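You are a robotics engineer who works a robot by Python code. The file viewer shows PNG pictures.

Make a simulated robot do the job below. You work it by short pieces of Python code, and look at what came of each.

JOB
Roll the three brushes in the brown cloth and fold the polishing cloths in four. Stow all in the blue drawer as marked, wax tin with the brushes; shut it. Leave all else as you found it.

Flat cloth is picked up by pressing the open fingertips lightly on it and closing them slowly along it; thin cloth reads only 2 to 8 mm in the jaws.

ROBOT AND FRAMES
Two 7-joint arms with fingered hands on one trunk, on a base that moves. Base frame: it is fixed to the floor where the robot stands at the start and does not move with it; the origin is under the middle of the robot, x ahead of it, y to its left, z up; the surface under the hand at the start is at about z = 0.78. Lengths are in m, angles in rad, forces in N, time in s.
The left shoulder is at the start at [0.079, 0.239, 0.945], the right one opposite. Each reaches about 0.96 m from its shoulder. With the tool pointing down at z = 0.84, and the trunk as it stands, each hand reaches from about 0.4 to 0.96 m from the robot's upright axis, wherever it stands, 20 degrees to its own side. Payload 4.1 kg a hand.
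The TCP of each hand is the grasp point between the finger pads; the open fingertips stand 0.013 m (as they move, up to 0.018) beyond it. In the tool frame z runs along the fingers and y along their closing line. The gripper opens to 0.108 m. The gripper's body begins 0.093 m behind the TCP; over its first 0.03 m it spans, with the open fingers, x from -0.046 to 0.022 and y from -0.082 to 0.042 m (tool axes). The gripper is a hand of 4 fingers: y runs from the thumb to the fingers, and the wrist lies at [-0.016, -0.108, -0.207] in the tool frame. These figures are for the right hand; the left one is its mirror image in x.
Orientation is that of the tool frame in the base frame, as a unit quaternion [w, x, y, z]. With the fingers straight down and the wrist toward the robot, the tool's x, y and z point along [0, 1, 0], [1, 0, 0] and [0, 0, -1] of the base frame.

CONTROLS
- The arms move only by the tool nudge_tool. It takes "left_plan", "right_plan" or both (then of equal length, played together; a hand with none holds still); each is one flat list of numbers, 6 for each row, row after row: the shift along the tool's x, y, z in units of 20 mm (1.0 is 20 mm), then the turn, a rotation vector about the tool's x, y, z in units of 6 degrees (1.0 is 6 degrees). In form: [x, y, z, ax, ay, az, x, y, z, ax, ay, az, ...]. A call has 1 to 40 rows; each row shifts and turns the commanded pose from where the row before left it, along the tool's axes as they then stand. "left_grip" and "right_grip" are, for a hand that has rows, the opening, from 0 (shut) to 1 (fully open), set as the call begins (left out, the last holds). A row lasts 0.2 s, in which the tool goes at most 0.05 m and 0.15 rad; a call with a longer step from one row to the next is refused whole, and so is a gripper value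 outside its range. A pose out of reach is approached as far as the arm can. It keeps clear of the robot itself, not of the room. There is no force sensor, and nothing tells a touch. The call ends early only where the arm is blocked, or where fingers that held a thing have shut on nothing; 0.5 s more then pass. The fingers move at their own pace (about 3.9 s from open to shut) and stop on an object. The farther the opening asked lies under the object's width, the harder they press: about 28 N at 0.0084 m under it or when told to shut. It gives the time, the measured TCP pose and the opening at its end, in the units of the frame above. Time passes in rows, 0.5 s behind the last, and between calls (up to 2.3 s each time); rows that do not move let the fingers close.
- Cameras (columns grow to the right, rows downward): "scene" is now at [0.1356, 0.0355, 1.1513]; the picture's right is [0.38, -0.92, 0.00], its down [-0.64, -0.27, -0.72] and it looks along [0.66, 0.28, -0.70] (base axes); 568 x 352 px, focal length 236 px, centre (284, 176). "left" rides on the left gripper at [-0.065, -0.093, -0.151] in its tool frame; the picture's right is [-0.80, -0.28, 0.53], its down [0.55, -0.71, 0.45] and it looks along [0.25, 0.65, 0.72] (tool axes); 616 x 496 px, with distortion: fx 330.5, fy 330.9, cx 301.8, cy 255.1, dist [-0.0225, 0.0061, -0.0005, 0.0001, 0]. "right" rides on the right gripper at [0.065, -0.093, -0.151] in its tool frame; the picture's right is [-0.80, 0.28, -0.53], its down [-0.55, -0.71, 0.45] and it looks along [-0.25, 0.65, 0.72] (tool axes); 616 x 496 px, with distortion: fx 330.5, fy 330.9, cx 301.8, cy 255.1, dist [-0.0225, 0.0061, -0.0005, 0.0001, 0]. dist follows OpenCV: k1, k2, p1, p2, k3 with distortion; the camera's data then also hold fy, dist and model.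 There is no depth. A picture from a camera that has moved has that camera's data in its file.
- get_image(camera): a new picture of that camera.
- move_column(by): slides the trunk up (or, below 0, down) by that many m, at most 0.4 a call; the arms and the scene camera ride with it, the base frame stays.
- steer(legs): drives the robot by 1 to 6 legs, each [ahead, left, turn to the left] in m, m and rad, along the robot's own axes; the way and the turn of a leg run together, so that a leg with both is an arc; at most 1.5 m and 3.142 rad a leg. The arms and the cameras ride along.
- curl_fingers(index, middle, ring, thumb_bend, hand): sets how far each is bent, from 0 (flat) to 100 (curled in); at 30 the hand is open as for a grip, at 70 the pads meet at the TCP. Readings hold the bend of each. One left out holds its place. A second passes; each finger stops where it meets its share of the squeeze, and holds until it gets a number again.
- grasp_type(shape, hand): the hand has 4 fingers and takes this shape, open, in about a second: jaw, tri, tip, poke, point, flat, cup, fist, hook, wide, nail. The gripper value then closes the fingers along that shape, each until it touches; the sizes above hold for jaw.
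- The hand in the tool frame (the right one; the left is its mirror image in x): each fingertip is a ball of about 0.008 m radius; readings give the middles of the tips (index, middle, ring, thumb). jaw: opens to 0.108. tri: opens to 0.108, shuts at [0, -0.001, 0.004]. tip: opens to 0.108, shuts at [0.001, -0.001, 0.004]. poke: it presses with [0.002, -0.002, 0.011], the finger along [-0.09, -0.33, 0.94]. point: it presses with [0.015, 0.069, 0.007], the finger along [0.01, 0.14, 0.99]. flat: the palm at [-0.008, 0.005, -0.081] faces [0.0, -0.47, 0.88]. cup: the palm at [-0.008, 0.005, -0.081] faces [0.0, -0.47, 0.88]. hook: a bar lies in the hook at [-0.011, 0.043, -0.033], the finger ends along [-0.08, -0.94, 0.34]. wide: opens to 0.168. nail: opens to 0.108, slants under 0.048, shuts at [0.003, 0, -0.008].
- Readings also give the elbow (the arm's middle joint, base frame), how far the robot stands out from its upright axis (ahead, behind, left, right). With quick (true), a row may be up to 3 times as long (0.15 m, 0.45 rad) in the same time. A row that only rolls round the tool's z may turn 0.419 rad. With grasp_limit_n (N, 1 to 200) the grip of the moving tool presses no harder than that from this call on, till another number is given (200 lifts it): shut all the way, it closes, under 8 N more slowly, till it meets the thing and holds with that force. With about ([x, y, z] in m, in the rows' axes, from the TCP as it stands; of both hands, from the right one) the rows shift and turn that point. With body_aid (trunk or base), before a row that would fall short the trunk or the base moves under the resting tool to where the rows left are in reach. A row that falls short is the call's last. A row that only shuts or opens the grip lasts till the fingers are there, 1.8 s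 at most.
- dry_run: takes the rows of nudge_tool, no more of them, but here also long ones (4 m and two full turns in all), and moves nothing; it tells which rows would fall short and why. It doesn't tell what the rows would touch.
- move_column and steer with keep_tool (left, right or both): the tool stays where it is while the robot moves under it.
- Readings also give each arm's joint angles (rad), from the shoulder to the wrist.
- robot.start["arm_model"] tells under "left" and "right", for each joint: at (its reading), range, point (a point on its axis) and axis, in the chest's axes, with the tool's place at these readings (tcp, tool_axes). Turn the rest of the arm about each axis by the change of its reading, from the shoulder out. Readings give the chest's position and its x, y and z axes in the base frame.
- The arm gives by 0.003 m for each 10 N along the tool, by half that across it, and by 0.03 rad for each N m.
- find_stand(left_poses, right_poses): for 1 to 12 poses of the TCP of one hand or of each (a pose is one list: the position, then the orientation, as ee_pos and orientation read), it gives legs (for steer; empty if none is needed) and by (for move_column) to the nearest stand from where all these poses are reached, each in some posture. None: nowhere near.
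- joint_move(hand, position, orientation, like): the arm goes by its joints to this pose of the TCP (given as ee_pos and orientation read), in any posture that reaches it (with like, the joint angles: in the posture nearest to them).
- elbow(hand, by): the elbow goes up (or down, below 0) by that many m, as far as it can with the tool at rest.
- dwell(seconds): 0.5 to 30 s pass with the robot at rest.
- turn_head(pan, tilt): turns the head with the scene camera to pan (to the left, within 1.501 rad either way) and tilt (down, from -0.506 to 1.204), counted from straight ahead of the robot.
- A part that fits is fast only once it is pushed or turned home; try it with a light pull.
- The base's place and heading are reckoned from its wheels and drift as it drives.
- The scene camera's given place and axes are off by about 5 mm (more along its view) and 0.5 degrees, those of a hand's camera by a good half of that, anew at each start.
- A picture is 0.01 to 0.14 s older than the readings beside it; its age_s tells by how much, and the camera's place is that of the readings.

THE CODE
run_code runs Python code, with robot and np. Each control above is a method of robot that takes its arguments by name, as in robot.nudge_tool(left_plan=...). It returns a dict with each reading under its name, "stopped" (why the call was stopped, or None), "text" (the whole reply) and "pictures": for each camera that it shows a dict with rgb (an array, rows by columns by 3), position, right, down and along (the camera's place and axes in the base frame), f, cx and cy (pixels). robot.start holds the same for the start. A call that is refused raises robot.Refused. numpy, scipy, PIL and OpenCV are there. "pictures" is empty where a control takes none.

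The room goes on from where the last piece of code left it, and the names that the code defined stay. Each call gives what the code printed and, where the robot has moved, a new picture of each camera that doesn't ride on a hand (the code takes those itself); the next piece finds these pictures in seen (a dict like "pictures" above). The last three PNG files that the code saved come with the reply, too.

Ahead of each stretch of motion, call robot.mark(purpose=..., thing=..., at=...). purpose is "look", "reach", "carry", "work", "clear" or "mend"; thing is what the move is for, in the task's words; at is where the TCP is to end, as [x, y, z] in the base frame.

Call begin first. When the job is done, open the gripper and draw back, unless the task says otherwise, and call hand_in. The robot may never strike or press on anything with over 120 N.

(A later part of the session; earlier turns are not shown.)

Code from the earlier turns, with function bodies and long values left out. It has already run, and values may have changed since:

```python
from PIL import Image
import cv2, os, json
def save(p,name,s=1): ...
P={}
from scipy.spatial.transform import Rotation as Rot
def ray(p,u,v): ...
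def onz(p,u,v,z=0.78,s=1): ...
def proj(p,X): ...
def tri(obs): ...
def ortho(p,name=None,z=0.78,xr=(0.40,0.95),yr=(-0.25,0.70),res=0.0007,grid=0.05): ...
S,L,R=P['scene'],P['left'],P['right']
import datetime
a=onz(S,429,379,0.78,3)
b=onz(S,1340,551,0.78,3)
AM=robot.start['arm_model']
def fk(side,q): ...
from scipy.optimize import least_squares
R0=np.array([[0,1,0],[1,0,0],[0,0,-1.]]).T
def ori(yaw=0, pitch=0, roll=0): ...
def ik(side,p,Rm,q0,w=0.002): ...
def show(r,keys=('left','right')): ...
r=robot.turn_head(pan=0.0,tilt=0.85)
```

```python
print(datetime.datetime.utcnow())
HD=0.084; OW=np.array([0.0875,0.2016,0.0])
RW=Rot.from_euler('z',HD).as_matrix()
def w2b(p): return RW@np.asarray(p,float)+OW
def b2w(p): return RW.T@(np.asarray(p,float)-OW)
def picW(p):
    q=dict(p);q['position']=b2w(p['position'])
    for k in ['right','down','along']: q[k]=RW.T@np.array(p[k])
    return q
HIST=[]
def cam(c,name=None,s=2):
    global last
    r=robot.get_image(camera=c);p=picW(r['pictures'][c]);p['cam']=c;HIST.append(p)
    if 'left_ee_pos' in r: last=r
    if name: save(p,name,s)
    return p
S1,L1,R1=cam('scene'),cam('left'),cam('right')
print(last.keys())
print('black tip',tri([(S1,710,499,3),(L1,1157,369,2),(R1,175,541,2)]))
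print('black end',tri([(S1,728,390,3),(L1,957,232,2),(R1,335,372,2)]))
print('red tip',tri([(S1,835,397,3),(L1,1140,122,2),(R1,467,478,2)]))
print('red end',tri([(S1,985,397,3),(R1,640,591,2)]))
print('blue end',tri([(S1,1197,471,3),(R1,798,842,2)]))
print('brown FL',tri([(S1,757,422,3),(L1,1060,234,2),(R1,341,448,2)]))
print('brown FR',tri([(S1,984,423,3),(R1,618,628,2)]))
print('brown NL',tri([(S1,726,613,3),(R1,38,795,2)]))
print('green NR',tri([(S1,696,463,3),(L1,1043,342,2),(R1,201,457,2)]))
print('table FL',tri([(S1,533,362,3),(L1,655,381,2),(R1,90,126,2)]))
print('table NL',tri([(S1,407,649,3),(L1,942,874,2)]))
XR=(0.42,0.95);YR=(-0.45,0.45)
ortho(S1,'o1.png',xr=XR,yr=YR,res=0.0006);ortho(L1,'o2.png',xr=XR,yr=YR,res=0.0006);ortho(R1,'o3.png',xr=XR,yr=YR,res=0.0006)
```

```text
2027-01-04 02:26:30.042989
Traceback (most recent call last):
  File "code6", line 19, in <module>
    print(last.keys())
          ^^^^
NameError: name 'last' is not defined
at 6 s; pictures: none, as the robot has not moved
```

```python
last=r
print('black tip',tri([(S1,710,499,3),(L1,1157,369,2),(R1,175,541,2)]))
print('black end',tri([(S1,728,390,3),(L1,957,232,2),(R1,335,372,2)]))
print('red tip',tri([(S1,835,397,3),(L1,1140,122,2),(R1,467,478,2)]))
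print('red end',tri([(S1,985,397,3),(R1,640,591,2)]))
print('blue end',tri([(S1,1197,471,3),(R1,798,842,2)]))
print('brown FL',tri([(S1,757,422,3),(L1,1060,234,2),(R1,341,448,2)]))
print('brown FR',tri([(S1,984,423,3),(R1,618,628,2)]))
print('brown NL',tri([(S1,726,613,3),(R1,38,795,2)]))
print('green NR',tri([(S1,696,463,3),(L1,1043,342,2),(R1,201,457,2)]))
print('table FL',tri([(S1,533,362,3),(L1,655,381,2),(R1,90,126,2)]))
print('table NL',tri([(S1,407,649,3),(L1,942,874,2)]))
XR=(0.42,0.95);YR=(-0.45,0.45)
ortho(S1,'o1.png',xr=XR,yr=YR,res=0.0006);ortho(L1,'o2.png',xr=XR,yr=YR,res=0.0006);ortho(R1,'o3.png',xr=XR,yr=YR,res=0.0006)
```

```text
black tip (array([0.6461, 0.1564, 0.7921]), [0.004, 0.0005, 0.0037])
black end (array([0.8284, 0.1575, 0.792 ]), [0.0028, 0.0008, 0.0028])
red tip (array([0.8152, 0.0271, 0.7906]), [0.0017, 0.0008, 0.0019])
red end (array([ 0.8122, -0.1527,  0.794 ]), [0.0, 0.0])
blue end (array([ 0.6764, -0.3575,  0.8033]), [0.0004, 0.0004])
brown FL (array([0.7737, 0.118 , 0.7879]), [0.0026, 0.0008, 0.0026])
brown FR (array([ 0.77  , -0.1464,  0.7892]), [0.0007, 0.0007])
brown NL (array([0.5005, 0.1212, 0.7979]), [0.0033, 0.0033])
green NR (array([0.7062, 0.181 , 0.7877]), [0.0047, 0.0009, 0.0046])
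table FL (array([0.8928, 0.4111, 0.791 ]), [0.0047, 0.0022, 0.0034])
table NL (array([0.4754, 0.4079, 0.7732]), [0.004, 0.004])
at 6 s; pictures: o1.png, o2.png, o3.png
```

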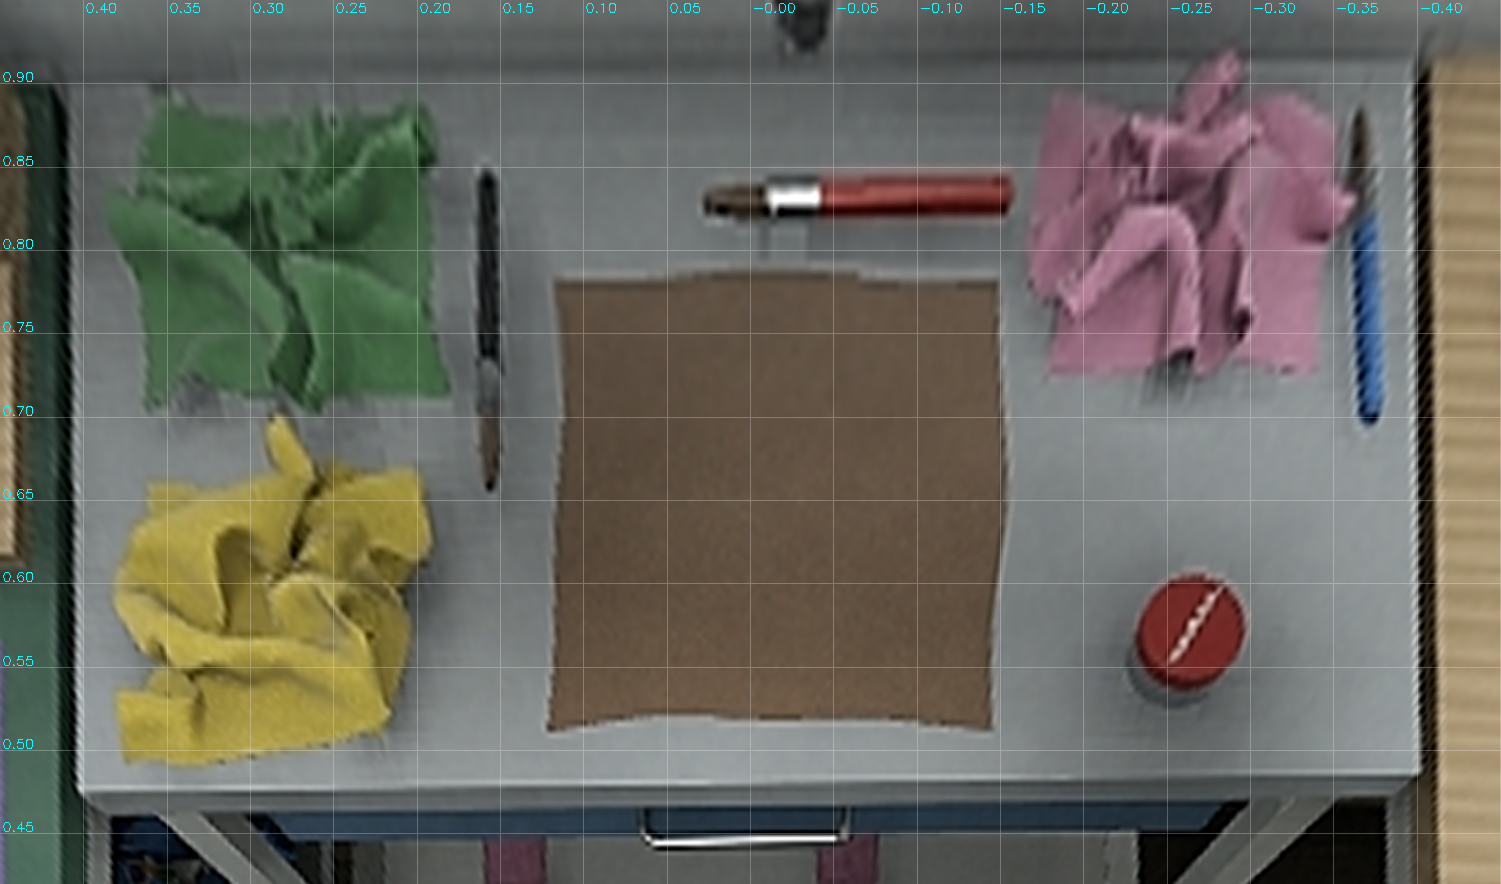

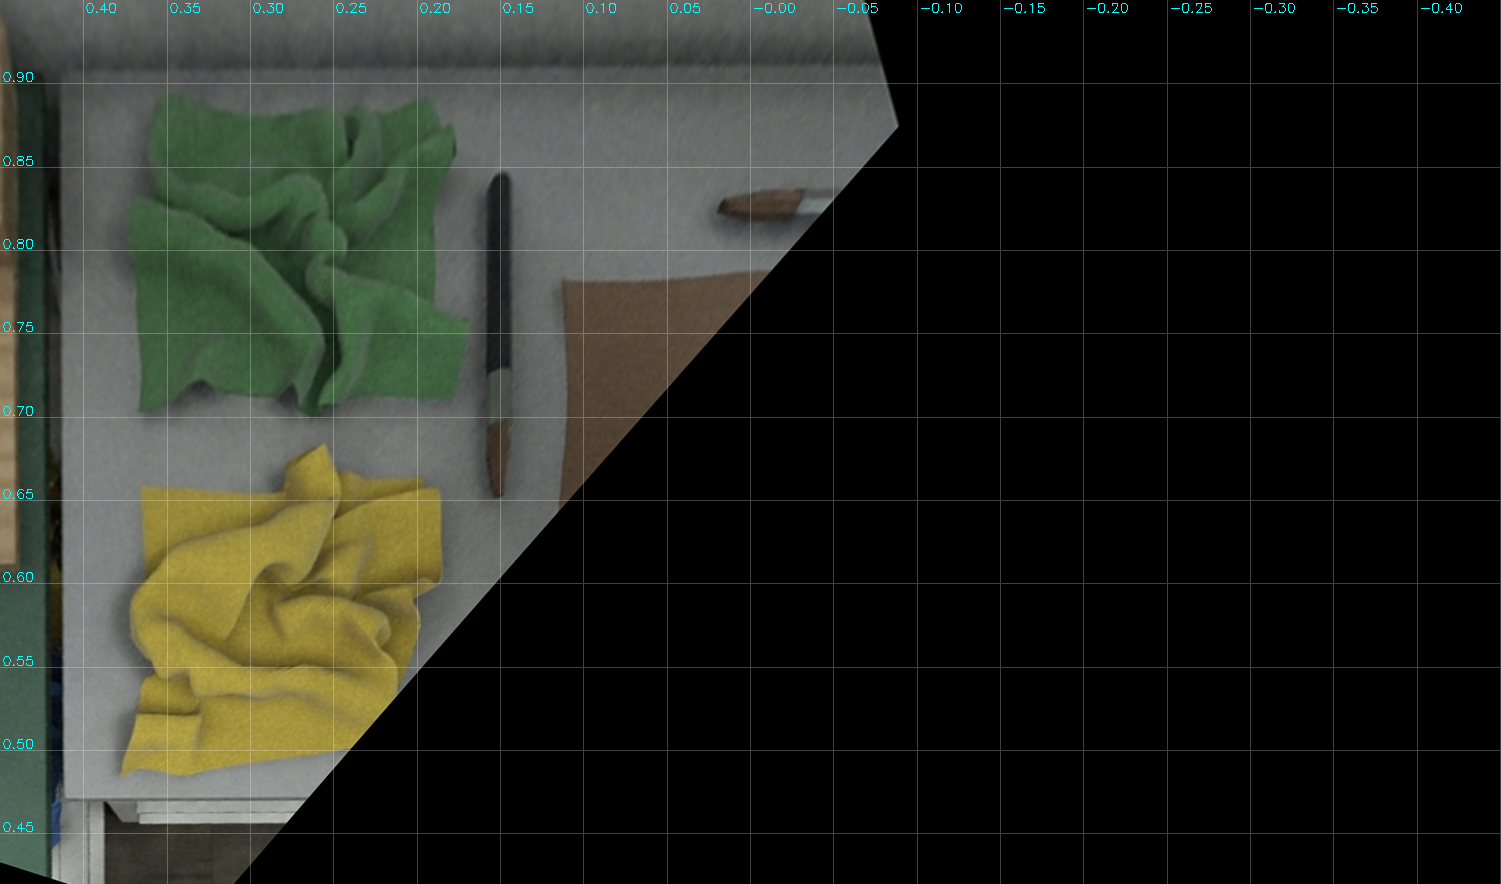

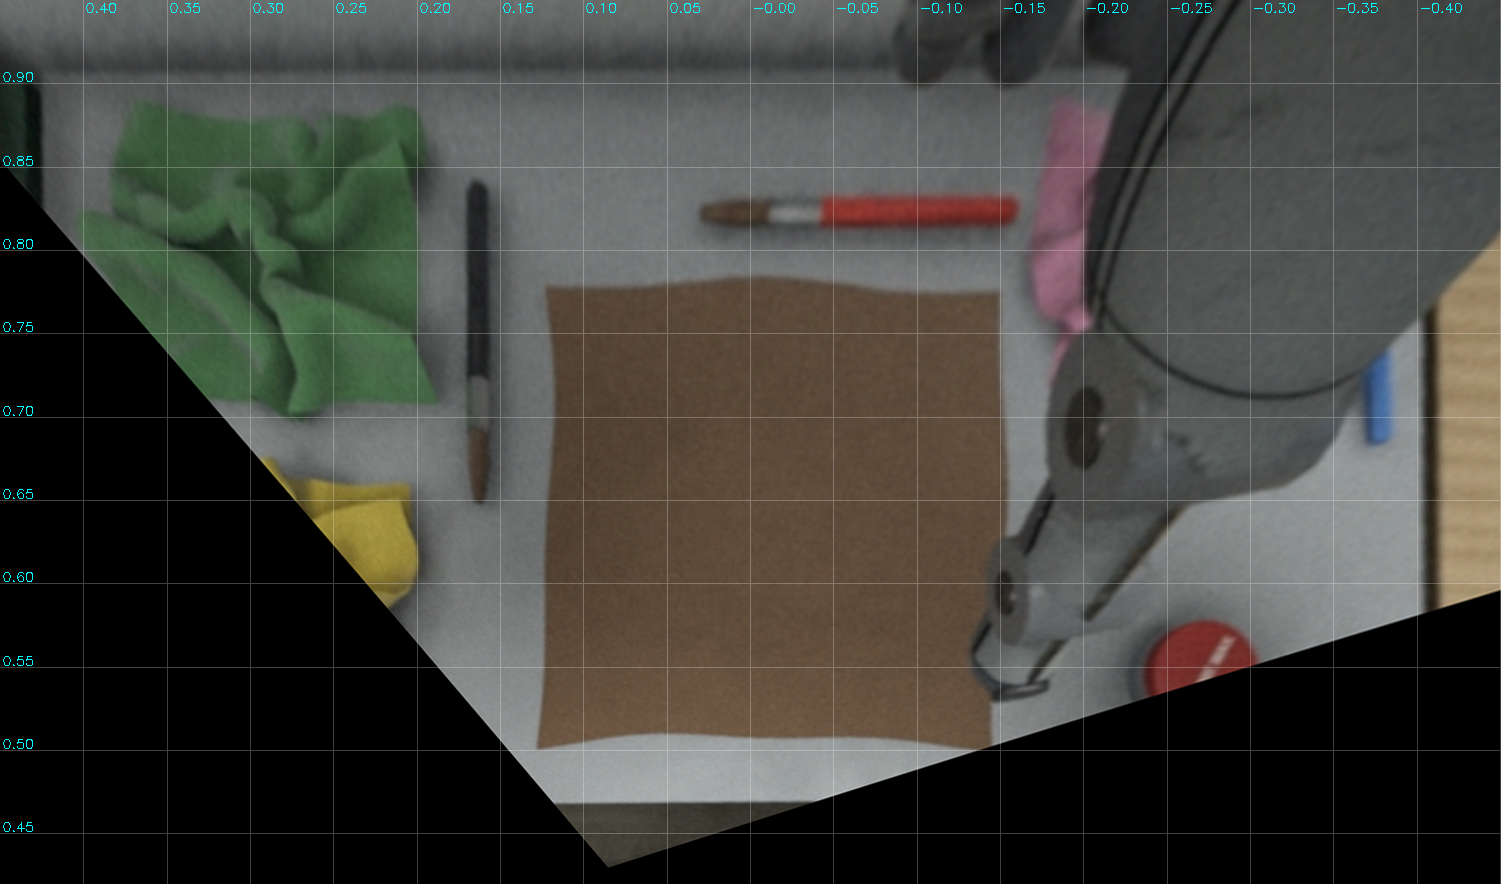

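```python
from scipy.spatial.transform import Slerp
def q2R(q): return Rot.from_quat([q[1],q[2],q[3],q[0]]).as_matrix()
def R2q(M):
    x,y,z,w=Rot.from_matrix(M).as_quat();return [w,x,y,z]
def meas(side,r=None):
    r=r or last
    return b2w(r[side+'_ee_pos']),RW.T@q2R(r[side+'_orientation'])
def tips(side,r=None):
    r=r or last;p,M=meas(side,r);return p+np.array(r[side+'_fingertips'])@M.T
def ypr(M):
    a=Rot.from_matrix(M@R0.T).as_euler('ZYX',degrees=True);return np.array([a[0],-a[1],a[2]]).round(1)
CMD={s:meas(s) for s in ['left','right']}
def ang(A,B): return np.linalg.norm(Rot.from_matrix(A.T@B).as_rotvec())
def slerp(A,B,t): return A@Rot.from_rotvec(t*Rot.from_matrix(A.T@B).as_rotvec()).as_matrix()
def traj(start,wps,v=0.035,w=0.12,rad=0.03,n=None):
    # wps: (pos, R or None, [speed]) ; rounded corners; returns poses, one for each row
    Ps=[np.array(start[0],float)];Rs=[start[1]];Vs=[]
    for wp in wps:
        Ps.append(np.array(wp[0],float));Rs.append(Rs[-1] if len(wp)<2 or wp[1] is None else wp[1]);Vs.append(wp[2] if len(wp)>2 else v)
    K=len(Vs);N=60
    def lin(s):
        i=min(int(s),K-1);t=s-i;return Ps[i]*(1-t)+Ps[i+1]*t
    Ls=[max(np.linalg.norm(Ps[i+1]-Ps[i]),1e-6) for i in range(K)]
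    ss=np.linspace(0,K,K*N+1);pts=[];rs=[]
    for s in ss:
        p=lin(s);j=int(round(s))
        if 0<j<K and rad>0:
            a=min(0.5,rad/Ls[j-1]);b=min(0.5,rad/Ls[j])
            if j-a<s<j+b:
                t=0.5*(s-(j-a))/a if s<j else 0.5+0.5*(s-j)/b
                p=(1-t)**2*lin(j-a)+2*t*(1-t)*Ps[j]+t*t*lin(j+b)
        i=min(int(s),K-1);pts.append(p);rs.append(slerp(Rs[i],Rs[i+1],s-i))
    c=[0]
    for k in range(1,len(ss)):
        i=min(int((ss[k]+ss[k-1])/2),K-1)
        c.append(c[-1]+max(np.linalg.norm(pts[k]-pts[k-1])/Vs[i],ang(rs[k-1],rs[k])/w,1e-6))
    c=np.array(c);m=max(int(np.ceil(c[-1]-1e-3)),1)
    if n: m=max(m,n)
    out=[]
    for x in np.linspace(0,c[-1],m+1)[1:]:
        k=min(max(np.searchsorted(c,x),1),len(c)-1);t=(x-c[k-1])/(c[k]-c[k-1])
        out.append((pts[k-1]*(1-t)+pts[k]*t,slerp(rs[k-1],rs[k],t)))
    return out
def rows(start,poses):
    p,M=start;out=[]
    for q,N in poses:
        out+=list(M.T@(q-p)/0.02)+list(Rot.from_matrix(M.T@N).as_rotvec()/np.radians(6));p,M=q,N
    return [float(x) for x in out]
def plan(left=None,right=None,**kw):
    T={s:traj(CMD[s],w,**kw) for s,w in [('left',left),('right',right)] if w is not None}
    n=max(len(t) for t in T.values());kw=dict(kw);kw['n']=max(n,kw.get('n') or 0)
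    return {s:traj(CMD[s],w,**kw) for s,w in [('left',left),('right',right)] if w is not None}
def dry(T):
    r=robot.dry_run(**{s+'_plan':rows(CMD[s],t[:40]) for s,t in T.items()});print('DRY',len(list(T.values())[0]),'rows:',r['text'][:900]);return r
def status(sides=('left','right')):
    print('t',last['time'],'stopped',last['stopped'],'chest z',last['chest position'][2])
    for s in sides:
        p,M=meas(s);print(' ',s,p.round(4),ypr(M),'err mm',((p-CMD[s][0])*1000).round(1),'deg %.1f'%np.degrees(ang(M,CMD[s][1])),'w',last[s+'_gripper_width'],last[s+'_shape'],'bend',last[s+'_bend'],'tipz',tips(s)[:,2].round(4),'q',np.round(last[s+'_joint angles'],2),'elb',b2w(last[s+'_elbow']).round(2))
def sync(*sides):
    for s in sides: CMD[s]=meas(s)
def run(T,lg=None,rg=None,quiet=False,**kw):
    global last
    n=len(list(T.values())[0])
    for a in range(0,n,40):
        args={s+'_plan':rows(CMD[s],t[a:a+40]) for s,t in T.items()}
        if lg is not None and a==0: args['left_grip']=float(lg)
        if rg is not None and a==0: args['right_grip']=float(rg)
        last=robot.nudge_tool(**args,**kw)
        for s,t in T.items(): CMD[s]=t[a:a+40][-1]
        if last['stopped']:
            print('STOPPED',last['stopped'],last['text'][:600]);status(T.keys());raise RuntimeError('stopped')
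    if not quiet: status(T.keys())
    return last
def go(left=None,right=None,lg=None,rg=None,ex={},quiet=False,**kw): return run(plan(left,right,**kw),lg,rg,quiet,**ex)
def hold(sides,n=1,lg=None,rg=None,**kw): return run({s:[CMD[s]]*n for s in sides},lg,rg,**kw)
def mark(purpose,thing,at): robot.mark(purpose=purpose,thing=thing,at=[float(x) for x in w2b(at).round(3)])
def shape(s,hand):
    global last
    last=robot.grasp_type(shape=s,hand=hand);print(hand,s,last[hand+'_gripper_width'],last[hand+'_bend'],last[hand+'_fingertips'])
def crop(p,name,box,s=4,pts=None,rad=None):
    u0,v0,u1,v1=box
    im=np.array(Image.fromarray(p['rgb'].astype(np.uint8)).crop(box).resize(((u1-u0)*s,(v1-v0)*s),Image.BICUBIC))
    if pts is not None:
        for X in pts:
            uv=proj(p,np.array(X));c=(int((uv[0]+0.5-u0)*s),int((uv[1]+0.5-v0)*s))
            cv2.circle(im,c,2,(255,0,0),-1)
            if rad: cv2.circle(im,c,int(s*p['f']*rad/((np.array(X)-p['position'])@p['along'])),(255,255,0),1)
    if name: Image.fromarray(im).save(name)
    return im
crop(L1,'a.png',(200,180,400,490),4,tips('left'),0.008);crop(R1,'b.png',(216,180,416,490),4,tips('right'),0.008)
status()
```

```text
t 6.4 stopped None chest z 1.1222
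  left [0.5268 0.4275 1.0442] [-0.  -0.1 -0.2] err mm [0. 0. 0.] deg 0.0 w 0.1078 jaw bend [30.0, 30.0, 30.0, 30.0] tipz [1.0399 1.0402 1.0435 1.0418] q [ 0.4   1.27  0.15  2.31  1.23 -1.71  0.76] elb [0.19 0.6  1.04]
  right [ 0.5638 -0.0064  1.083 ] [-0.2 -0.1 -0.1] err mm [0. 0. 0.] deg 0.0 w 0.1078 jaw bend [30.0, 30.0, 30.0, 30.0] tipz [1.0789 1.079  1.0832 1.0813] q [ 1.72  0.78 -1.07  1.83 -1.89  1.67 -1.77] elb [ 0.44 -0.35  1.25]
at 6 s; pictures: a.png, b.png
```

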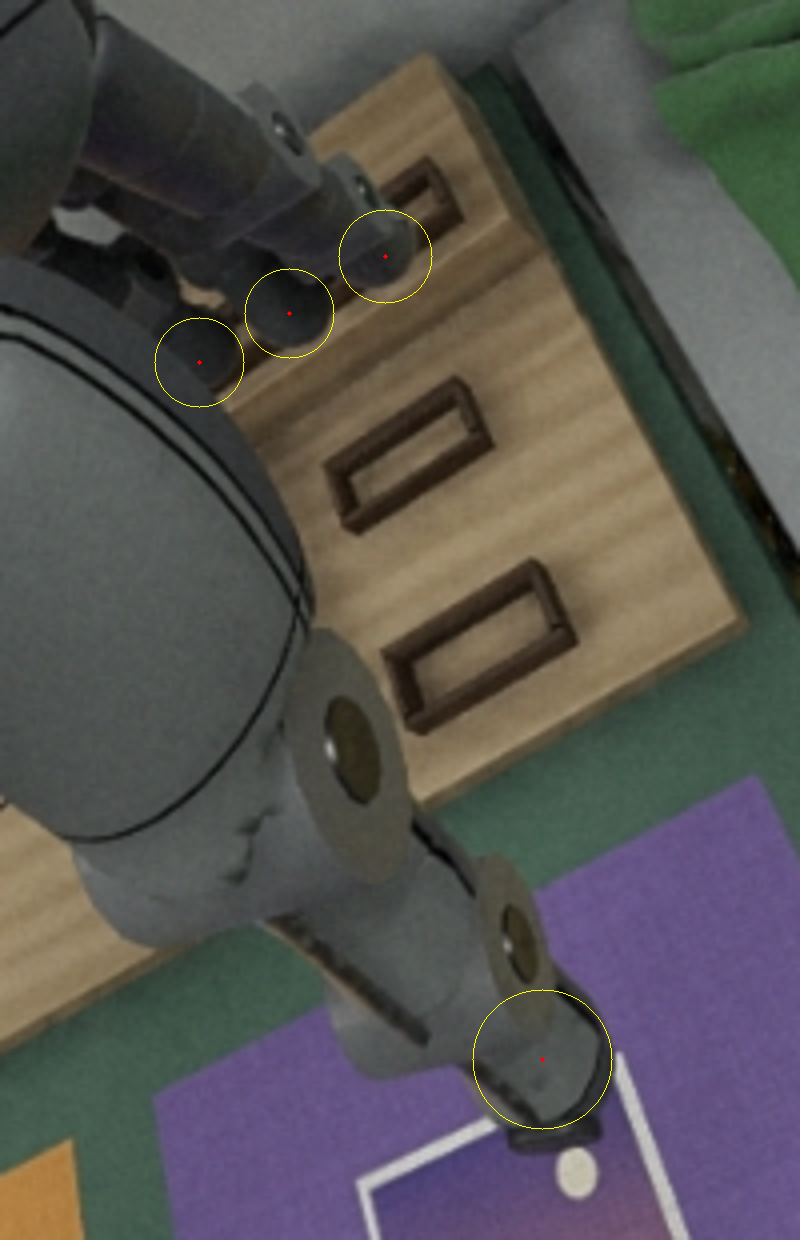

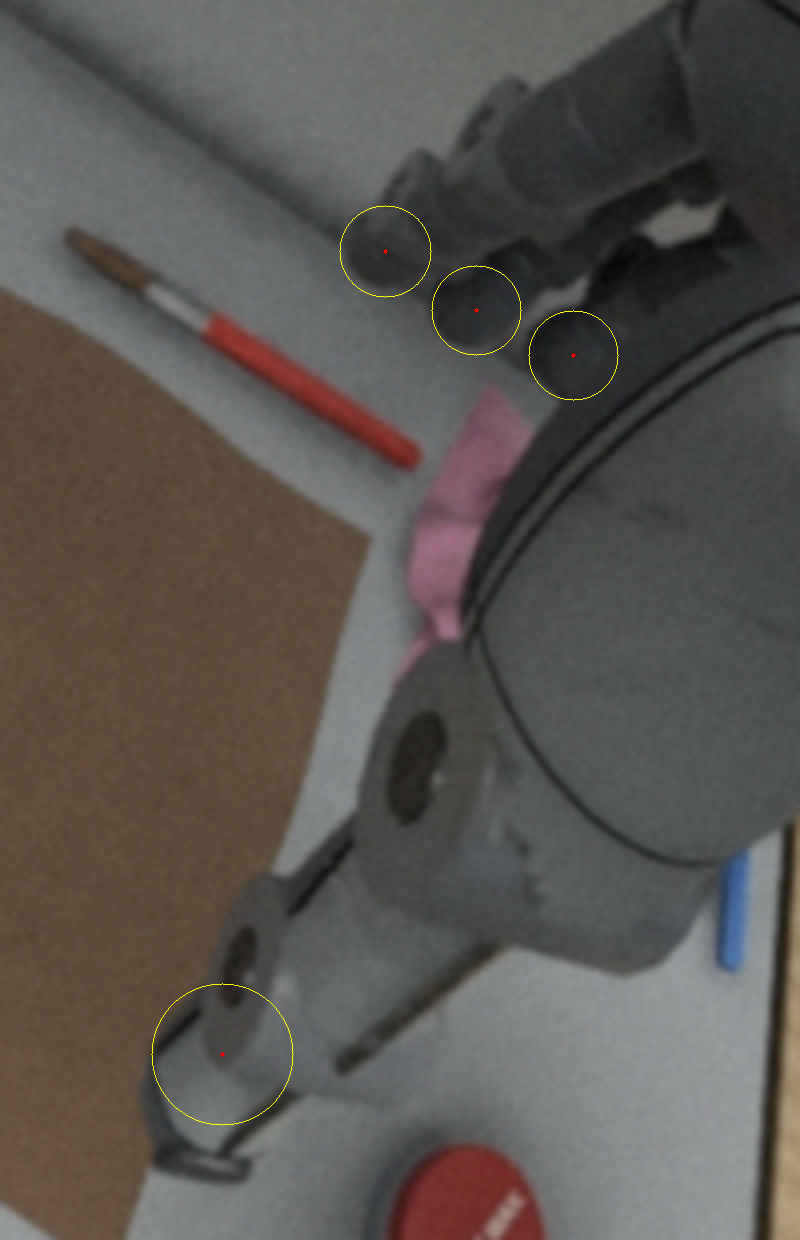

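```python
T=plan(left=[([0.68,0.22,0.93],ori(-70)),([0.755,0.156,0.86],ori(-90))],right=[([0.76,-0.06,0.92],ori(0)),([0.817,-0.068,0.86],ori(0))],rad=0.08,v=0.03)
d=dry(T)
```

```text
DRY 15 rows: every row is in reach
left fingertips at the last pose, as now bent (base frame): [[0.822, 0.358, 0.857], [0.841, 0.358, 0.857], [0.859, 0.36, 0.861], [0.827, 0.481, 0.859]]
right fingertips at the last pose, as now bent (base frame): [[0.967, 0.216, 0.857], [0.969, 0.197, 0.857], [0.971, 0.179, 0.861], [0.847, 0.19, 0.859]]
at 6 s; pictures: scene
```

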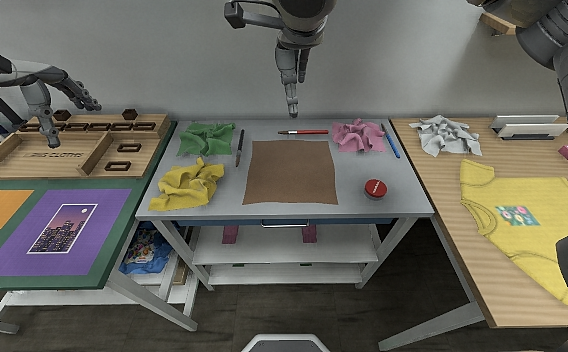

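```python
mark('reach','red and black brushes',[0.817,-0.068,0.86])
run(T,lg=0.28,rg=0.28)
print(last['left_fingertips'],last['right_fingertips'])
L2=cam('left','a.png');R2=cam('right','b.png');S2=cam('scene','c.png',3)
```

```text
t 10.5 stopped None chest z 1.1222
  left [0.7545 0.1546 0.8602] [-89.9  -0.3   0.1] err mm [-0.5 -1.4  0.2] deg 0.4 w 0.0314 jaw bend [59.0, 59.0, 59.0, 58.0] tipz [0.8566 0.8559 0.8604 0.8575] q [ 1.1   0.55 -0.55  1.13  1.5  -1.54 -0.96] elb [0.44 0.35 1.01]
  right [ 0.817  -0.0684  0.8602] [-0.2 -0.1 -0.1] err mm [ 0.  -0.4  0.2] deg 0.2 w 0.0291 jaw bend [59.0, 58.0, 58.0, 59.0] tipz [0.8553 0.8562 0.8603 0.8571] q [ 1.4   0.56 -1.22  1.   -2.1   1.06 -2.33] elb [ 0.47 -0.31  1.11]
[[-0.0086, 0.0227, 0.0034], [0.0095, 0.0229, 0.0042], [0.0273, 0.0228, -0.0003], [0.0004, -0.0227, 0.0028]] [[0.0088, 0.0219, 0.0049], [-0.0102, 0.0234, 0.004], [-0.0275, 0.0244, -0.0001], [-0.0007, -0.0237, 0.0031]]
at 10 s; pictures: scene, a.png, b.png, c.png
```

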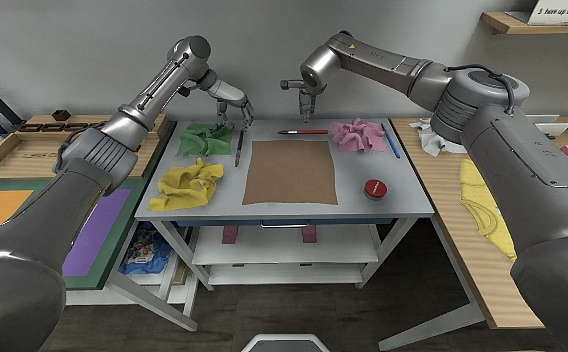

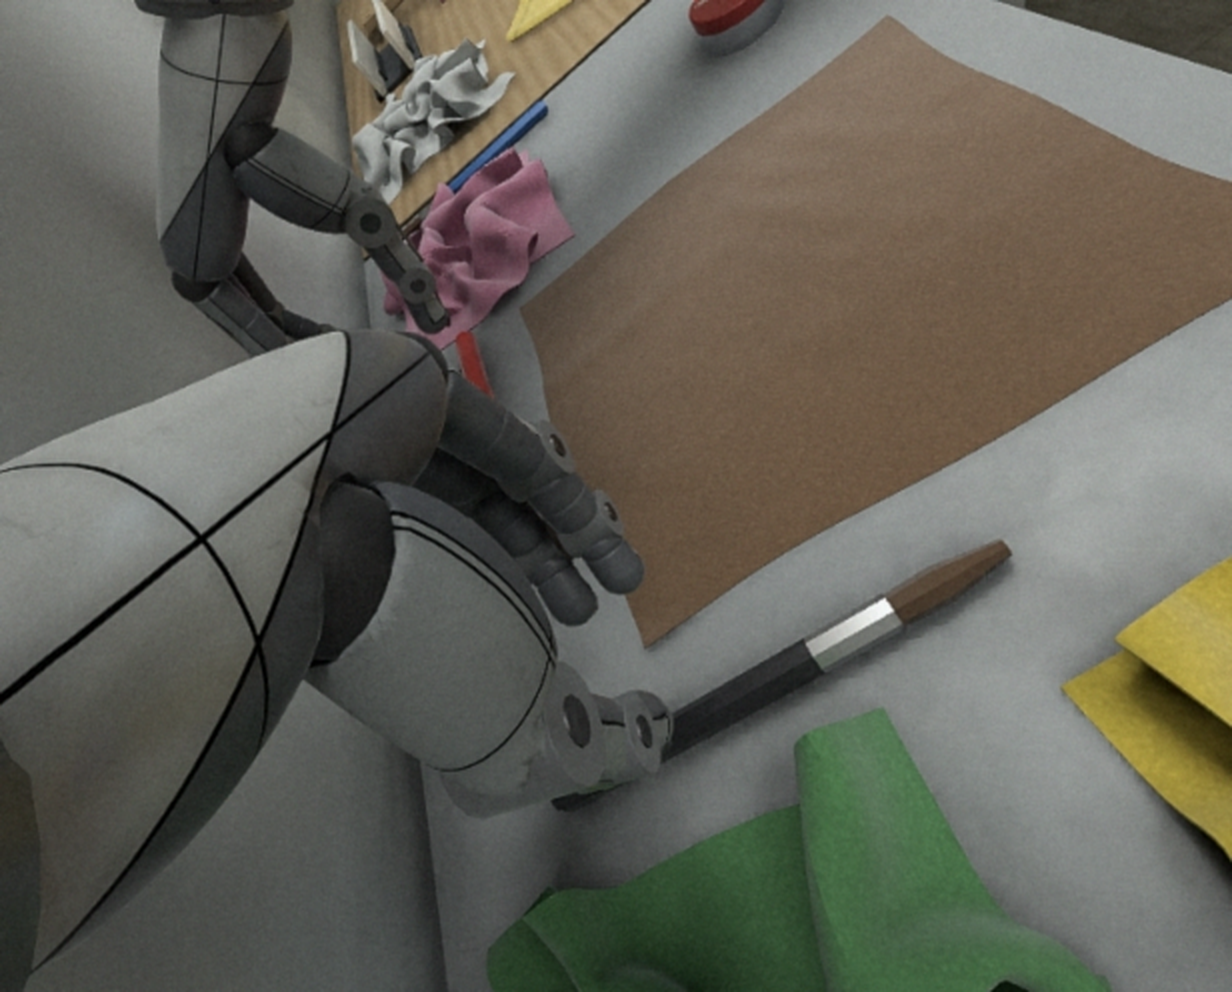

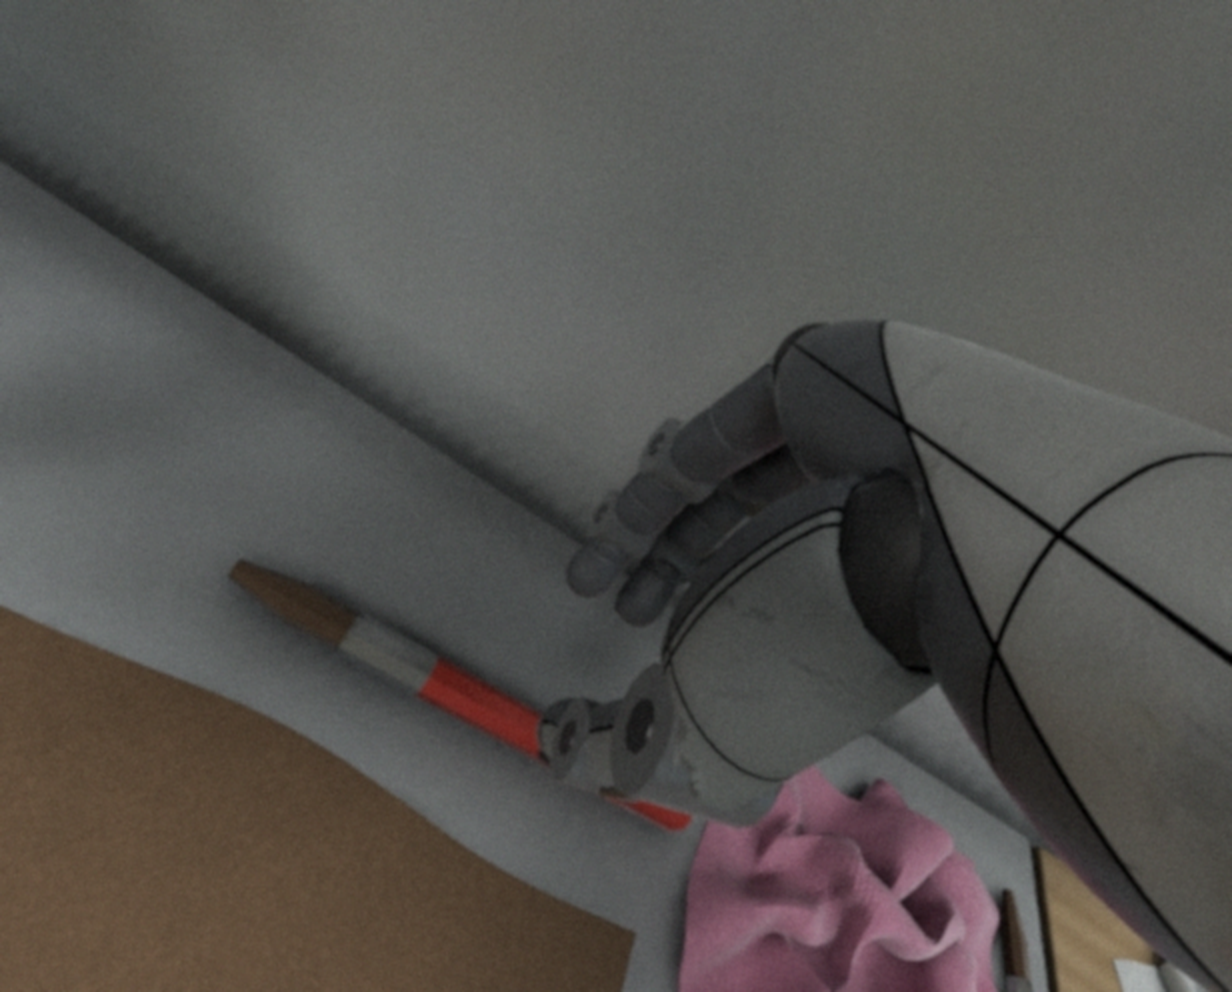

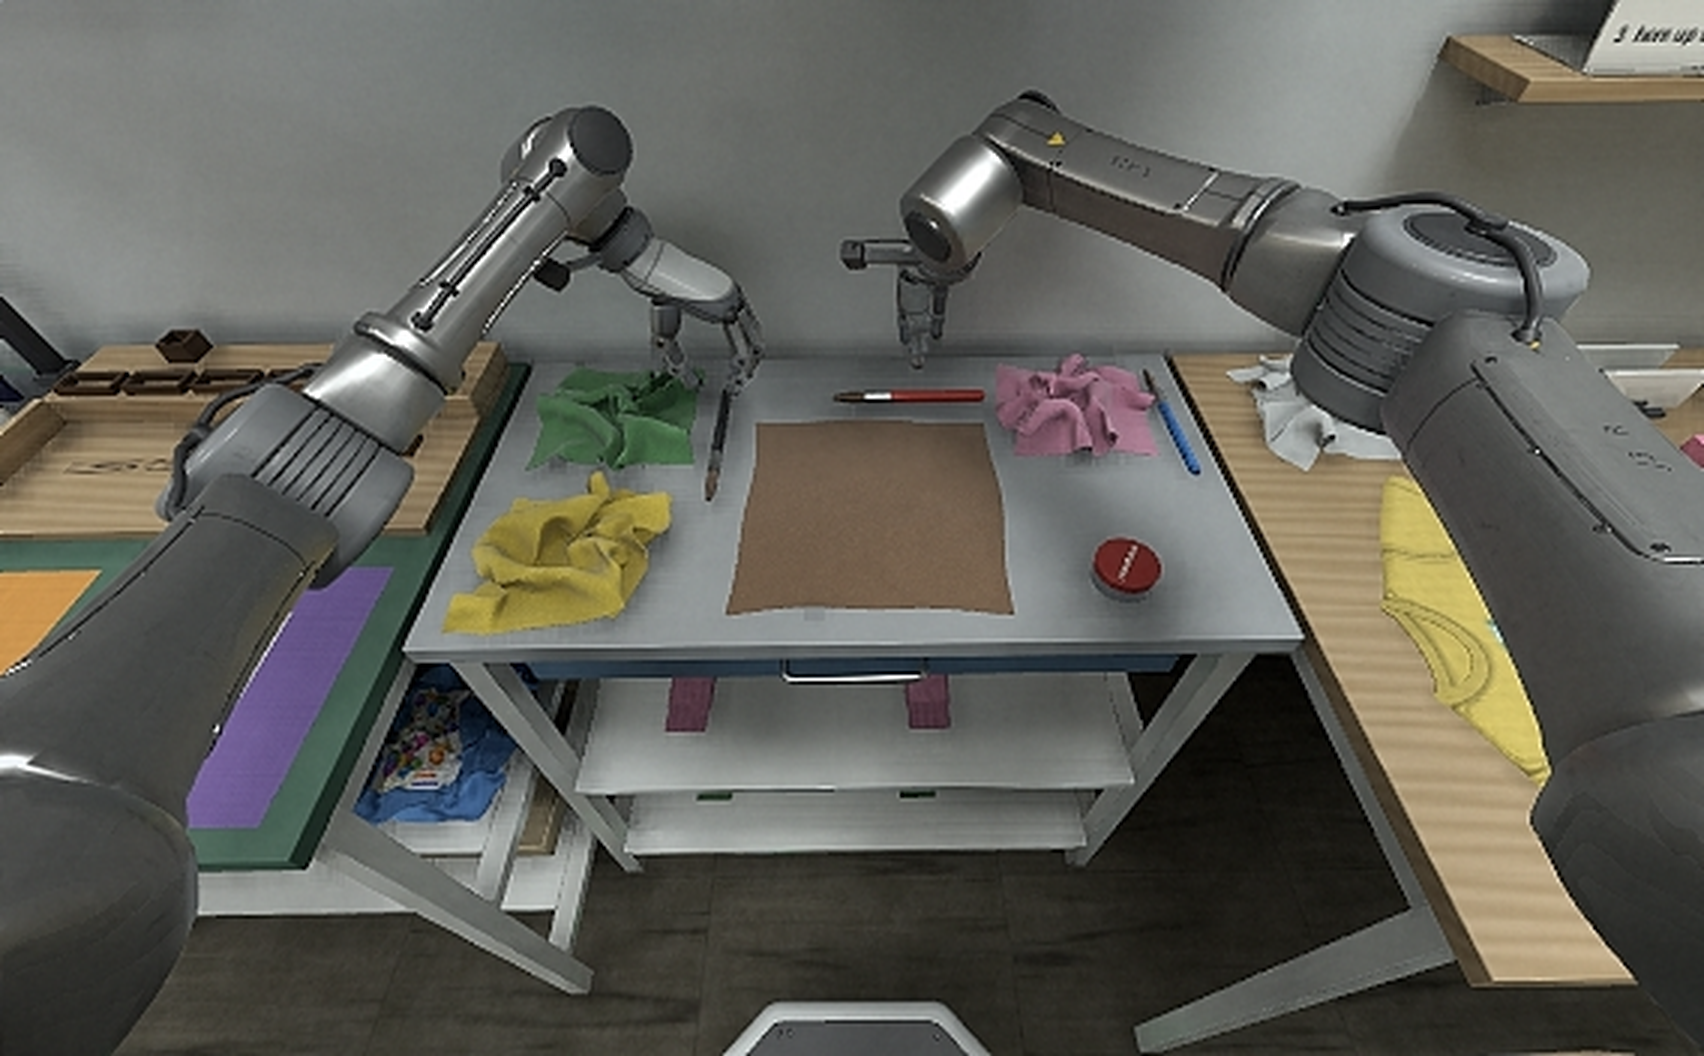

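```python
S0,L0,R0p=[dict(picW(x),cam=c,old=True) for x,c in [(S,'scene'),(L,'left'),(R,'right')]]
OBS={
'bNL':[(S0,708,408),(L0,803,521),(S1,726,613),(R1,38,795)],
'bFL':[(S0,813,285),(L0,587,242),(S1,757,422),(L1,1060,234),(R1,341,448),(L2,646,649)],
'bNR':[(S0,997,463),(R0p,257,527),(S1,1015,613),(L2,889,15)],
'bFR':[(S0,1040,316),(R0p,487,216),(S1,984,423),(R1,618,628),(L2,520,308),(R2,635,933)],
'tNL':[(S0,429,379),(L0,319,948),(S1,407,649),(L1,942,874)],
'tFL':[(L1,655,381),(R1,90,126)],
'gNR':[(L0,545,357),(S1,696,463),(L1,1043,342),(R1,201,457),(L2,885,708)],
'yFR':[(R1,122,495),(L2,1062,687)],
'pNL':[(R0p,499,289),(S1,1016,455),(L2,574,236)],
'pFL':[(R0p,572,175),(R1,678,553),(R2,813,765)],
'ktip':[(L0,606,377),(S1,710,499),(L1,1157,369),(R1,175,541),(L2,1008,547)],
'rtip':[(L0,666,124),(R0p,265,2),(S1,835,397),(L1,1140,122),(R1,467,478),(R2,234,569)],
}
FIX=[(L2,616,565,tips('left')[0]),(L2,570,597,tips('left')[1]),(R2,594,568,tips('right')[0]),(R2,645,595,tips('right')[1])]
CAL={c:np.zeros(6) for c in ['scene','left','right']}
def corr(p,x=None,odo=None):
    x=CAL[p['cam']] if x is None else x
    A=np.array([p['right'],p['down'],p['along']]).T;q=dict(p)
    pos=np.array(p['position'])+A@x[:3];A=A@Rot.from_rotvec(x[3:]).as_matrix()
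    if odo is not None and p.get('old'):
        Q=Rot.from_euler('z',odo[2]).as_matrix();pos=Q@pos+[odo[0],odo[1],0];A=Q@A
    q['position']=pos;q['right'],q['down'],q['along']=A.T;return q
def bundle():
    names=list(OBS);X0=np.array([tri([(p,u,v,3 if p['cam']=='scene' else 2) for p,u,v in OBS[n]])[0] for n in names])
    cs=['scene','left','right']
    def f(z):
        C={c:z[6*i:6*i+6] for i,c in enumerate(cs)};odo=z[18:21];zt=z[21];X=z[22:].reshape(-1,3);res=[]
        for n,Xn in zip(names,X):
            for p,u,v in OBS[n]:
                s=3 if p['cam']=='scene' else 2
                res+=list((proj(corr(p,C[p['cam']],odo),Xn)-((np.array([u,v])+0.5)/s-0.5))/(0.7 if s==3 else 0.9))
            if n[0]=='b': res.append((Xn[2]-zt-0.0015)/0.0006)
            if n[0]=='t': res.append((Xn[2]-zt)/0.0006)
        for p,u,v,Xn in FIX: res+=list((proj(corr(p,C[p['cam']]),Xn)-((np.array([u,v])+0.5)/2-0.5))/1.5)
        for c in cs:
            k=1 if c=='scene' else 0.55
            res+=list(C[c][:3]/(0.004*k))+list(C[c][3:]/(0.007*k))
        res+=list(odo/[0.01,0.01,0.02]);return np.array(res)
    r=least_squares(f,np.r_[np.zeros(21),0.78,X0.ravel()],x_scale=0.001,loss='soft_l1')
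    cov=np.linalg.inv(r.jac.T@r.jac)
    print('rms',np.sqrt(np.mean(r.fun**2)),'table z',r.x[21],'+-',np.sqrt(cov[21,21]),'odo',r.x[18:21].round(4))
    for i,c in enumerate(cs): CAL[c]=r.x[6*i:6*i+6];print(c,(CAL[c][:3]*1000).round(1),np.degrees(CAL[c][3:]).round(2))
    for n,X in zip(names,r.x[22:].reshape(-1,3)): print(n,X.round(4))
    return r
bb=bundle();ZT=bb.x[21]
print('shelf corner',tri([(corr(S2),1520,100,3),(corr(S1),1545,100,3)]), onz(corr(S2),1440,40,1.1,3))
ortho(corr(L2),'o1.png',z=ZT+0.007,xr=(0.6,0.92),yr=(-0.2,0.25),res=0.0004,grid=0.02);ortho(corr(R2),'o2.png',z=ZT+0.007,xr=(0.72,0.92),yr=(-0.42,0.1),res=0.0004,grid=0.02)
```

```text
rms 1.7586096332808148 table z 0.77929034724059 +- 0.0018289629792078608 odo [0.0014 0.0021 0.0015]
scene [ -0.2   4.5 -12.8] [-0.11 -0.08  0.55]
left [1.2 0.3 2.3] [-0.13 -0.07  0.21]
right [-1.6  1.8  6.1] [-0.15  0.19  0.15]
bNL [0.5038 0.1243 0.7808]
bFL [0.7763 0.1177 0.7809]
bNR [ 0.502  -0.1446  0.7804]
bFR [ 0.7726 -0.1498  0.7808]
tNL [0.4716 0.411  0.7794]
tFL [0.9044 0.4146 0.7794]
gNR [0.707  0.1819 0.7823]
yFR [0.6608 0.199  0.779 ]
pNL [ 0.7178 -0.1799  0.7791]
pFL [ 0.8466 -0.1868  0.8062]
ktip [0.6476 0.1573 0.7857]
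rtip [0.8144 0.0271 0.7862]
shelf corner (array([0.1161, 0.0167, 1.335 ]), [0.0003, 0.0003]) [ 1.00494108 -0.61934575  1.1       ]
at 10 s; pictures: o1.png, o2.png
```

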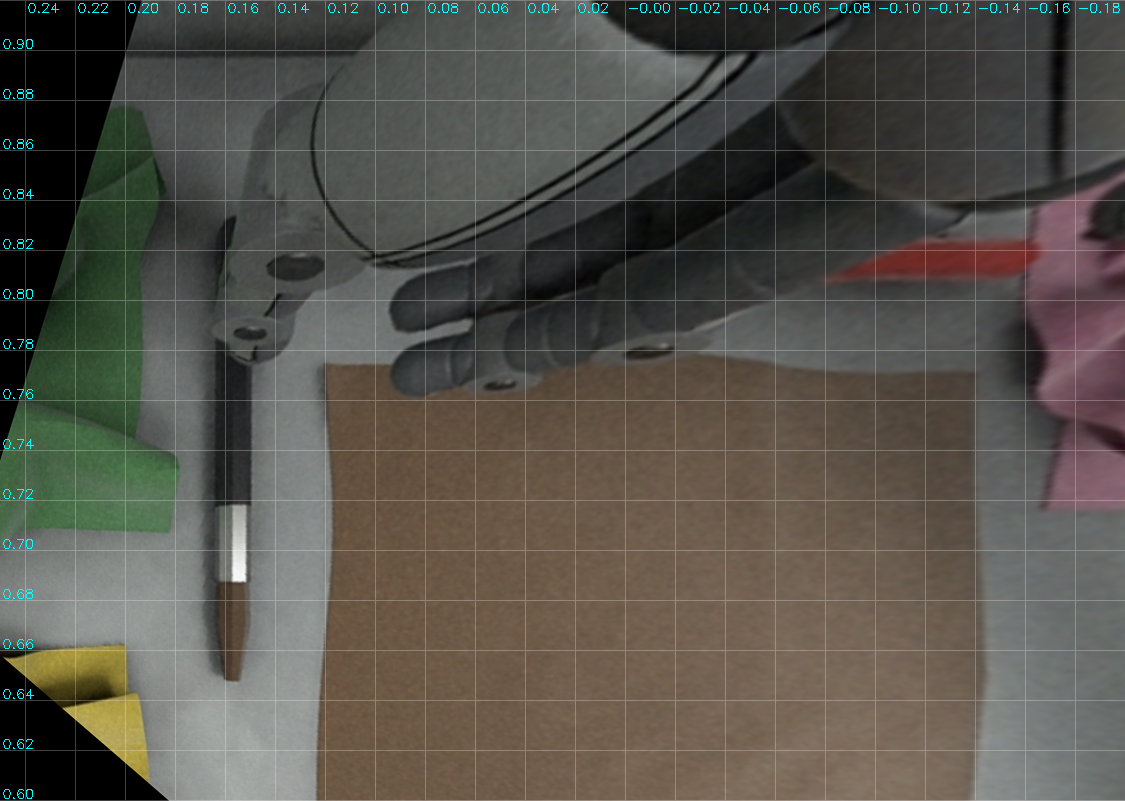

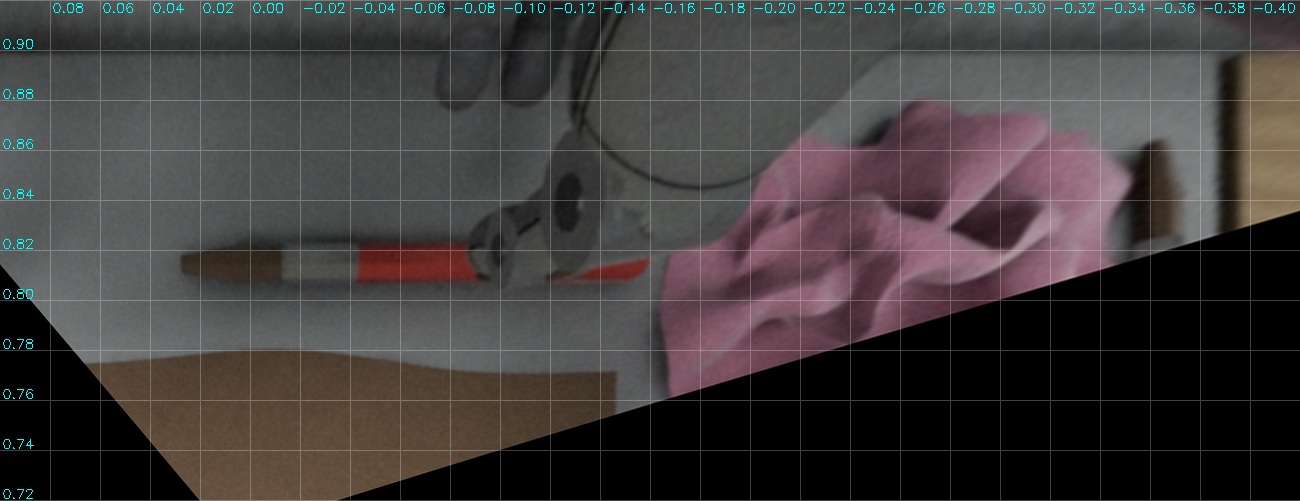

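```python
OBS.pop('pFL');bb=bundle();ZT=bb.x[21]
mark('reach','red and black brushes',[0.815,-0.068,0.792])
go(left=[([0.763,0.157,0.81],None,0.02),([0.763,0.157,0.792],None,0.007)],right=[([0.815,-0.068,0.81],None,0.02),([0.815,-0.068,0.792],None,0.007)],rad=0.005)
print(last['left_fingertips'],last['right_fingertips'])
L3=cam('left','a.png');R3=cam('right','b.png')
```

```text
rms 0.6591077000261056 table z 0.7784481263880524 +- 0.0018367526224564834 odo [0.001 0.002 0.001]
scene [ -0.    4.9 -13. ] [-0.12 -0.08  0.53]
left [1.3 0.3 2.6] [-0.18 -0.04  0.2 ]
right [-1.2  1.7  6.7] [-0.17  0.11  0.07]
bNL [0.5037 0.124  0.78  ]
bFL [0.7765 0.1176 0.78  ]
bNR [ 0.5019 -0.1451  0.7796]
bFR [ 0.773  -0.1504  0.7799]
tNL [0.4714 0.4111 0.7786]
tFL [0.904  0.4148 0.7786]
gNR [0.707  0.1818 0.7815]
yFR [0.6607 0.1989 0.7781]
pNL [ 0.718  -0.1803  0.7781]
ktip [0.6475 0.1571 0.785 ]
rtip [0.8148 0.0269 0.7852]
t 12.6 stopped None chest z 1.1222
  left [0.7625 0.1558 0.7926] [-89.9  -0.1   0. ] err mm [-0.5 -1.2  0.6] deg 0.2 w 0.0314 jaw bend [59.0, 59.0, 59.0, 58.0] tipz [0.789  0.7884 0.7929 0.7898] q [ 1.07  0.48 -0.57  0.98  1.47 -1.47 -1.1 ] elb [0.44 0.33 1.  ]
  right [ 0.8149 -0.0684  0.7934] [-0.2 -0.2  0. ] err mm [-0.1 -0.4  1.4] deg 0.3 w 0.0298 jaw bend [59.0, 58.0, 58.0, 59.0] tipz [0.7888 0.7893 0.7934 0.7904] q [ 1.33  0.52 -1.25  0.94 -2.15  0.97 -2.3 ] elb [ 0.46 -0.31  1.08]
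[[-0.0074, 0.0228, 0.0036], [0.0095, 0.0229, 0.0042], [0.0273, 0.0228, -0.0003], [0.0004, -0.0227, 0.0028]] [[0.0088, 0.0228, 0.0045], [-0.0102, 0.0234, 0.004], [-0.0275, 0.0244, -0.0001], [-0.0007, -0.0237, 0.0031]]
at 13 s; pictures: scene, a.png, b.png
```

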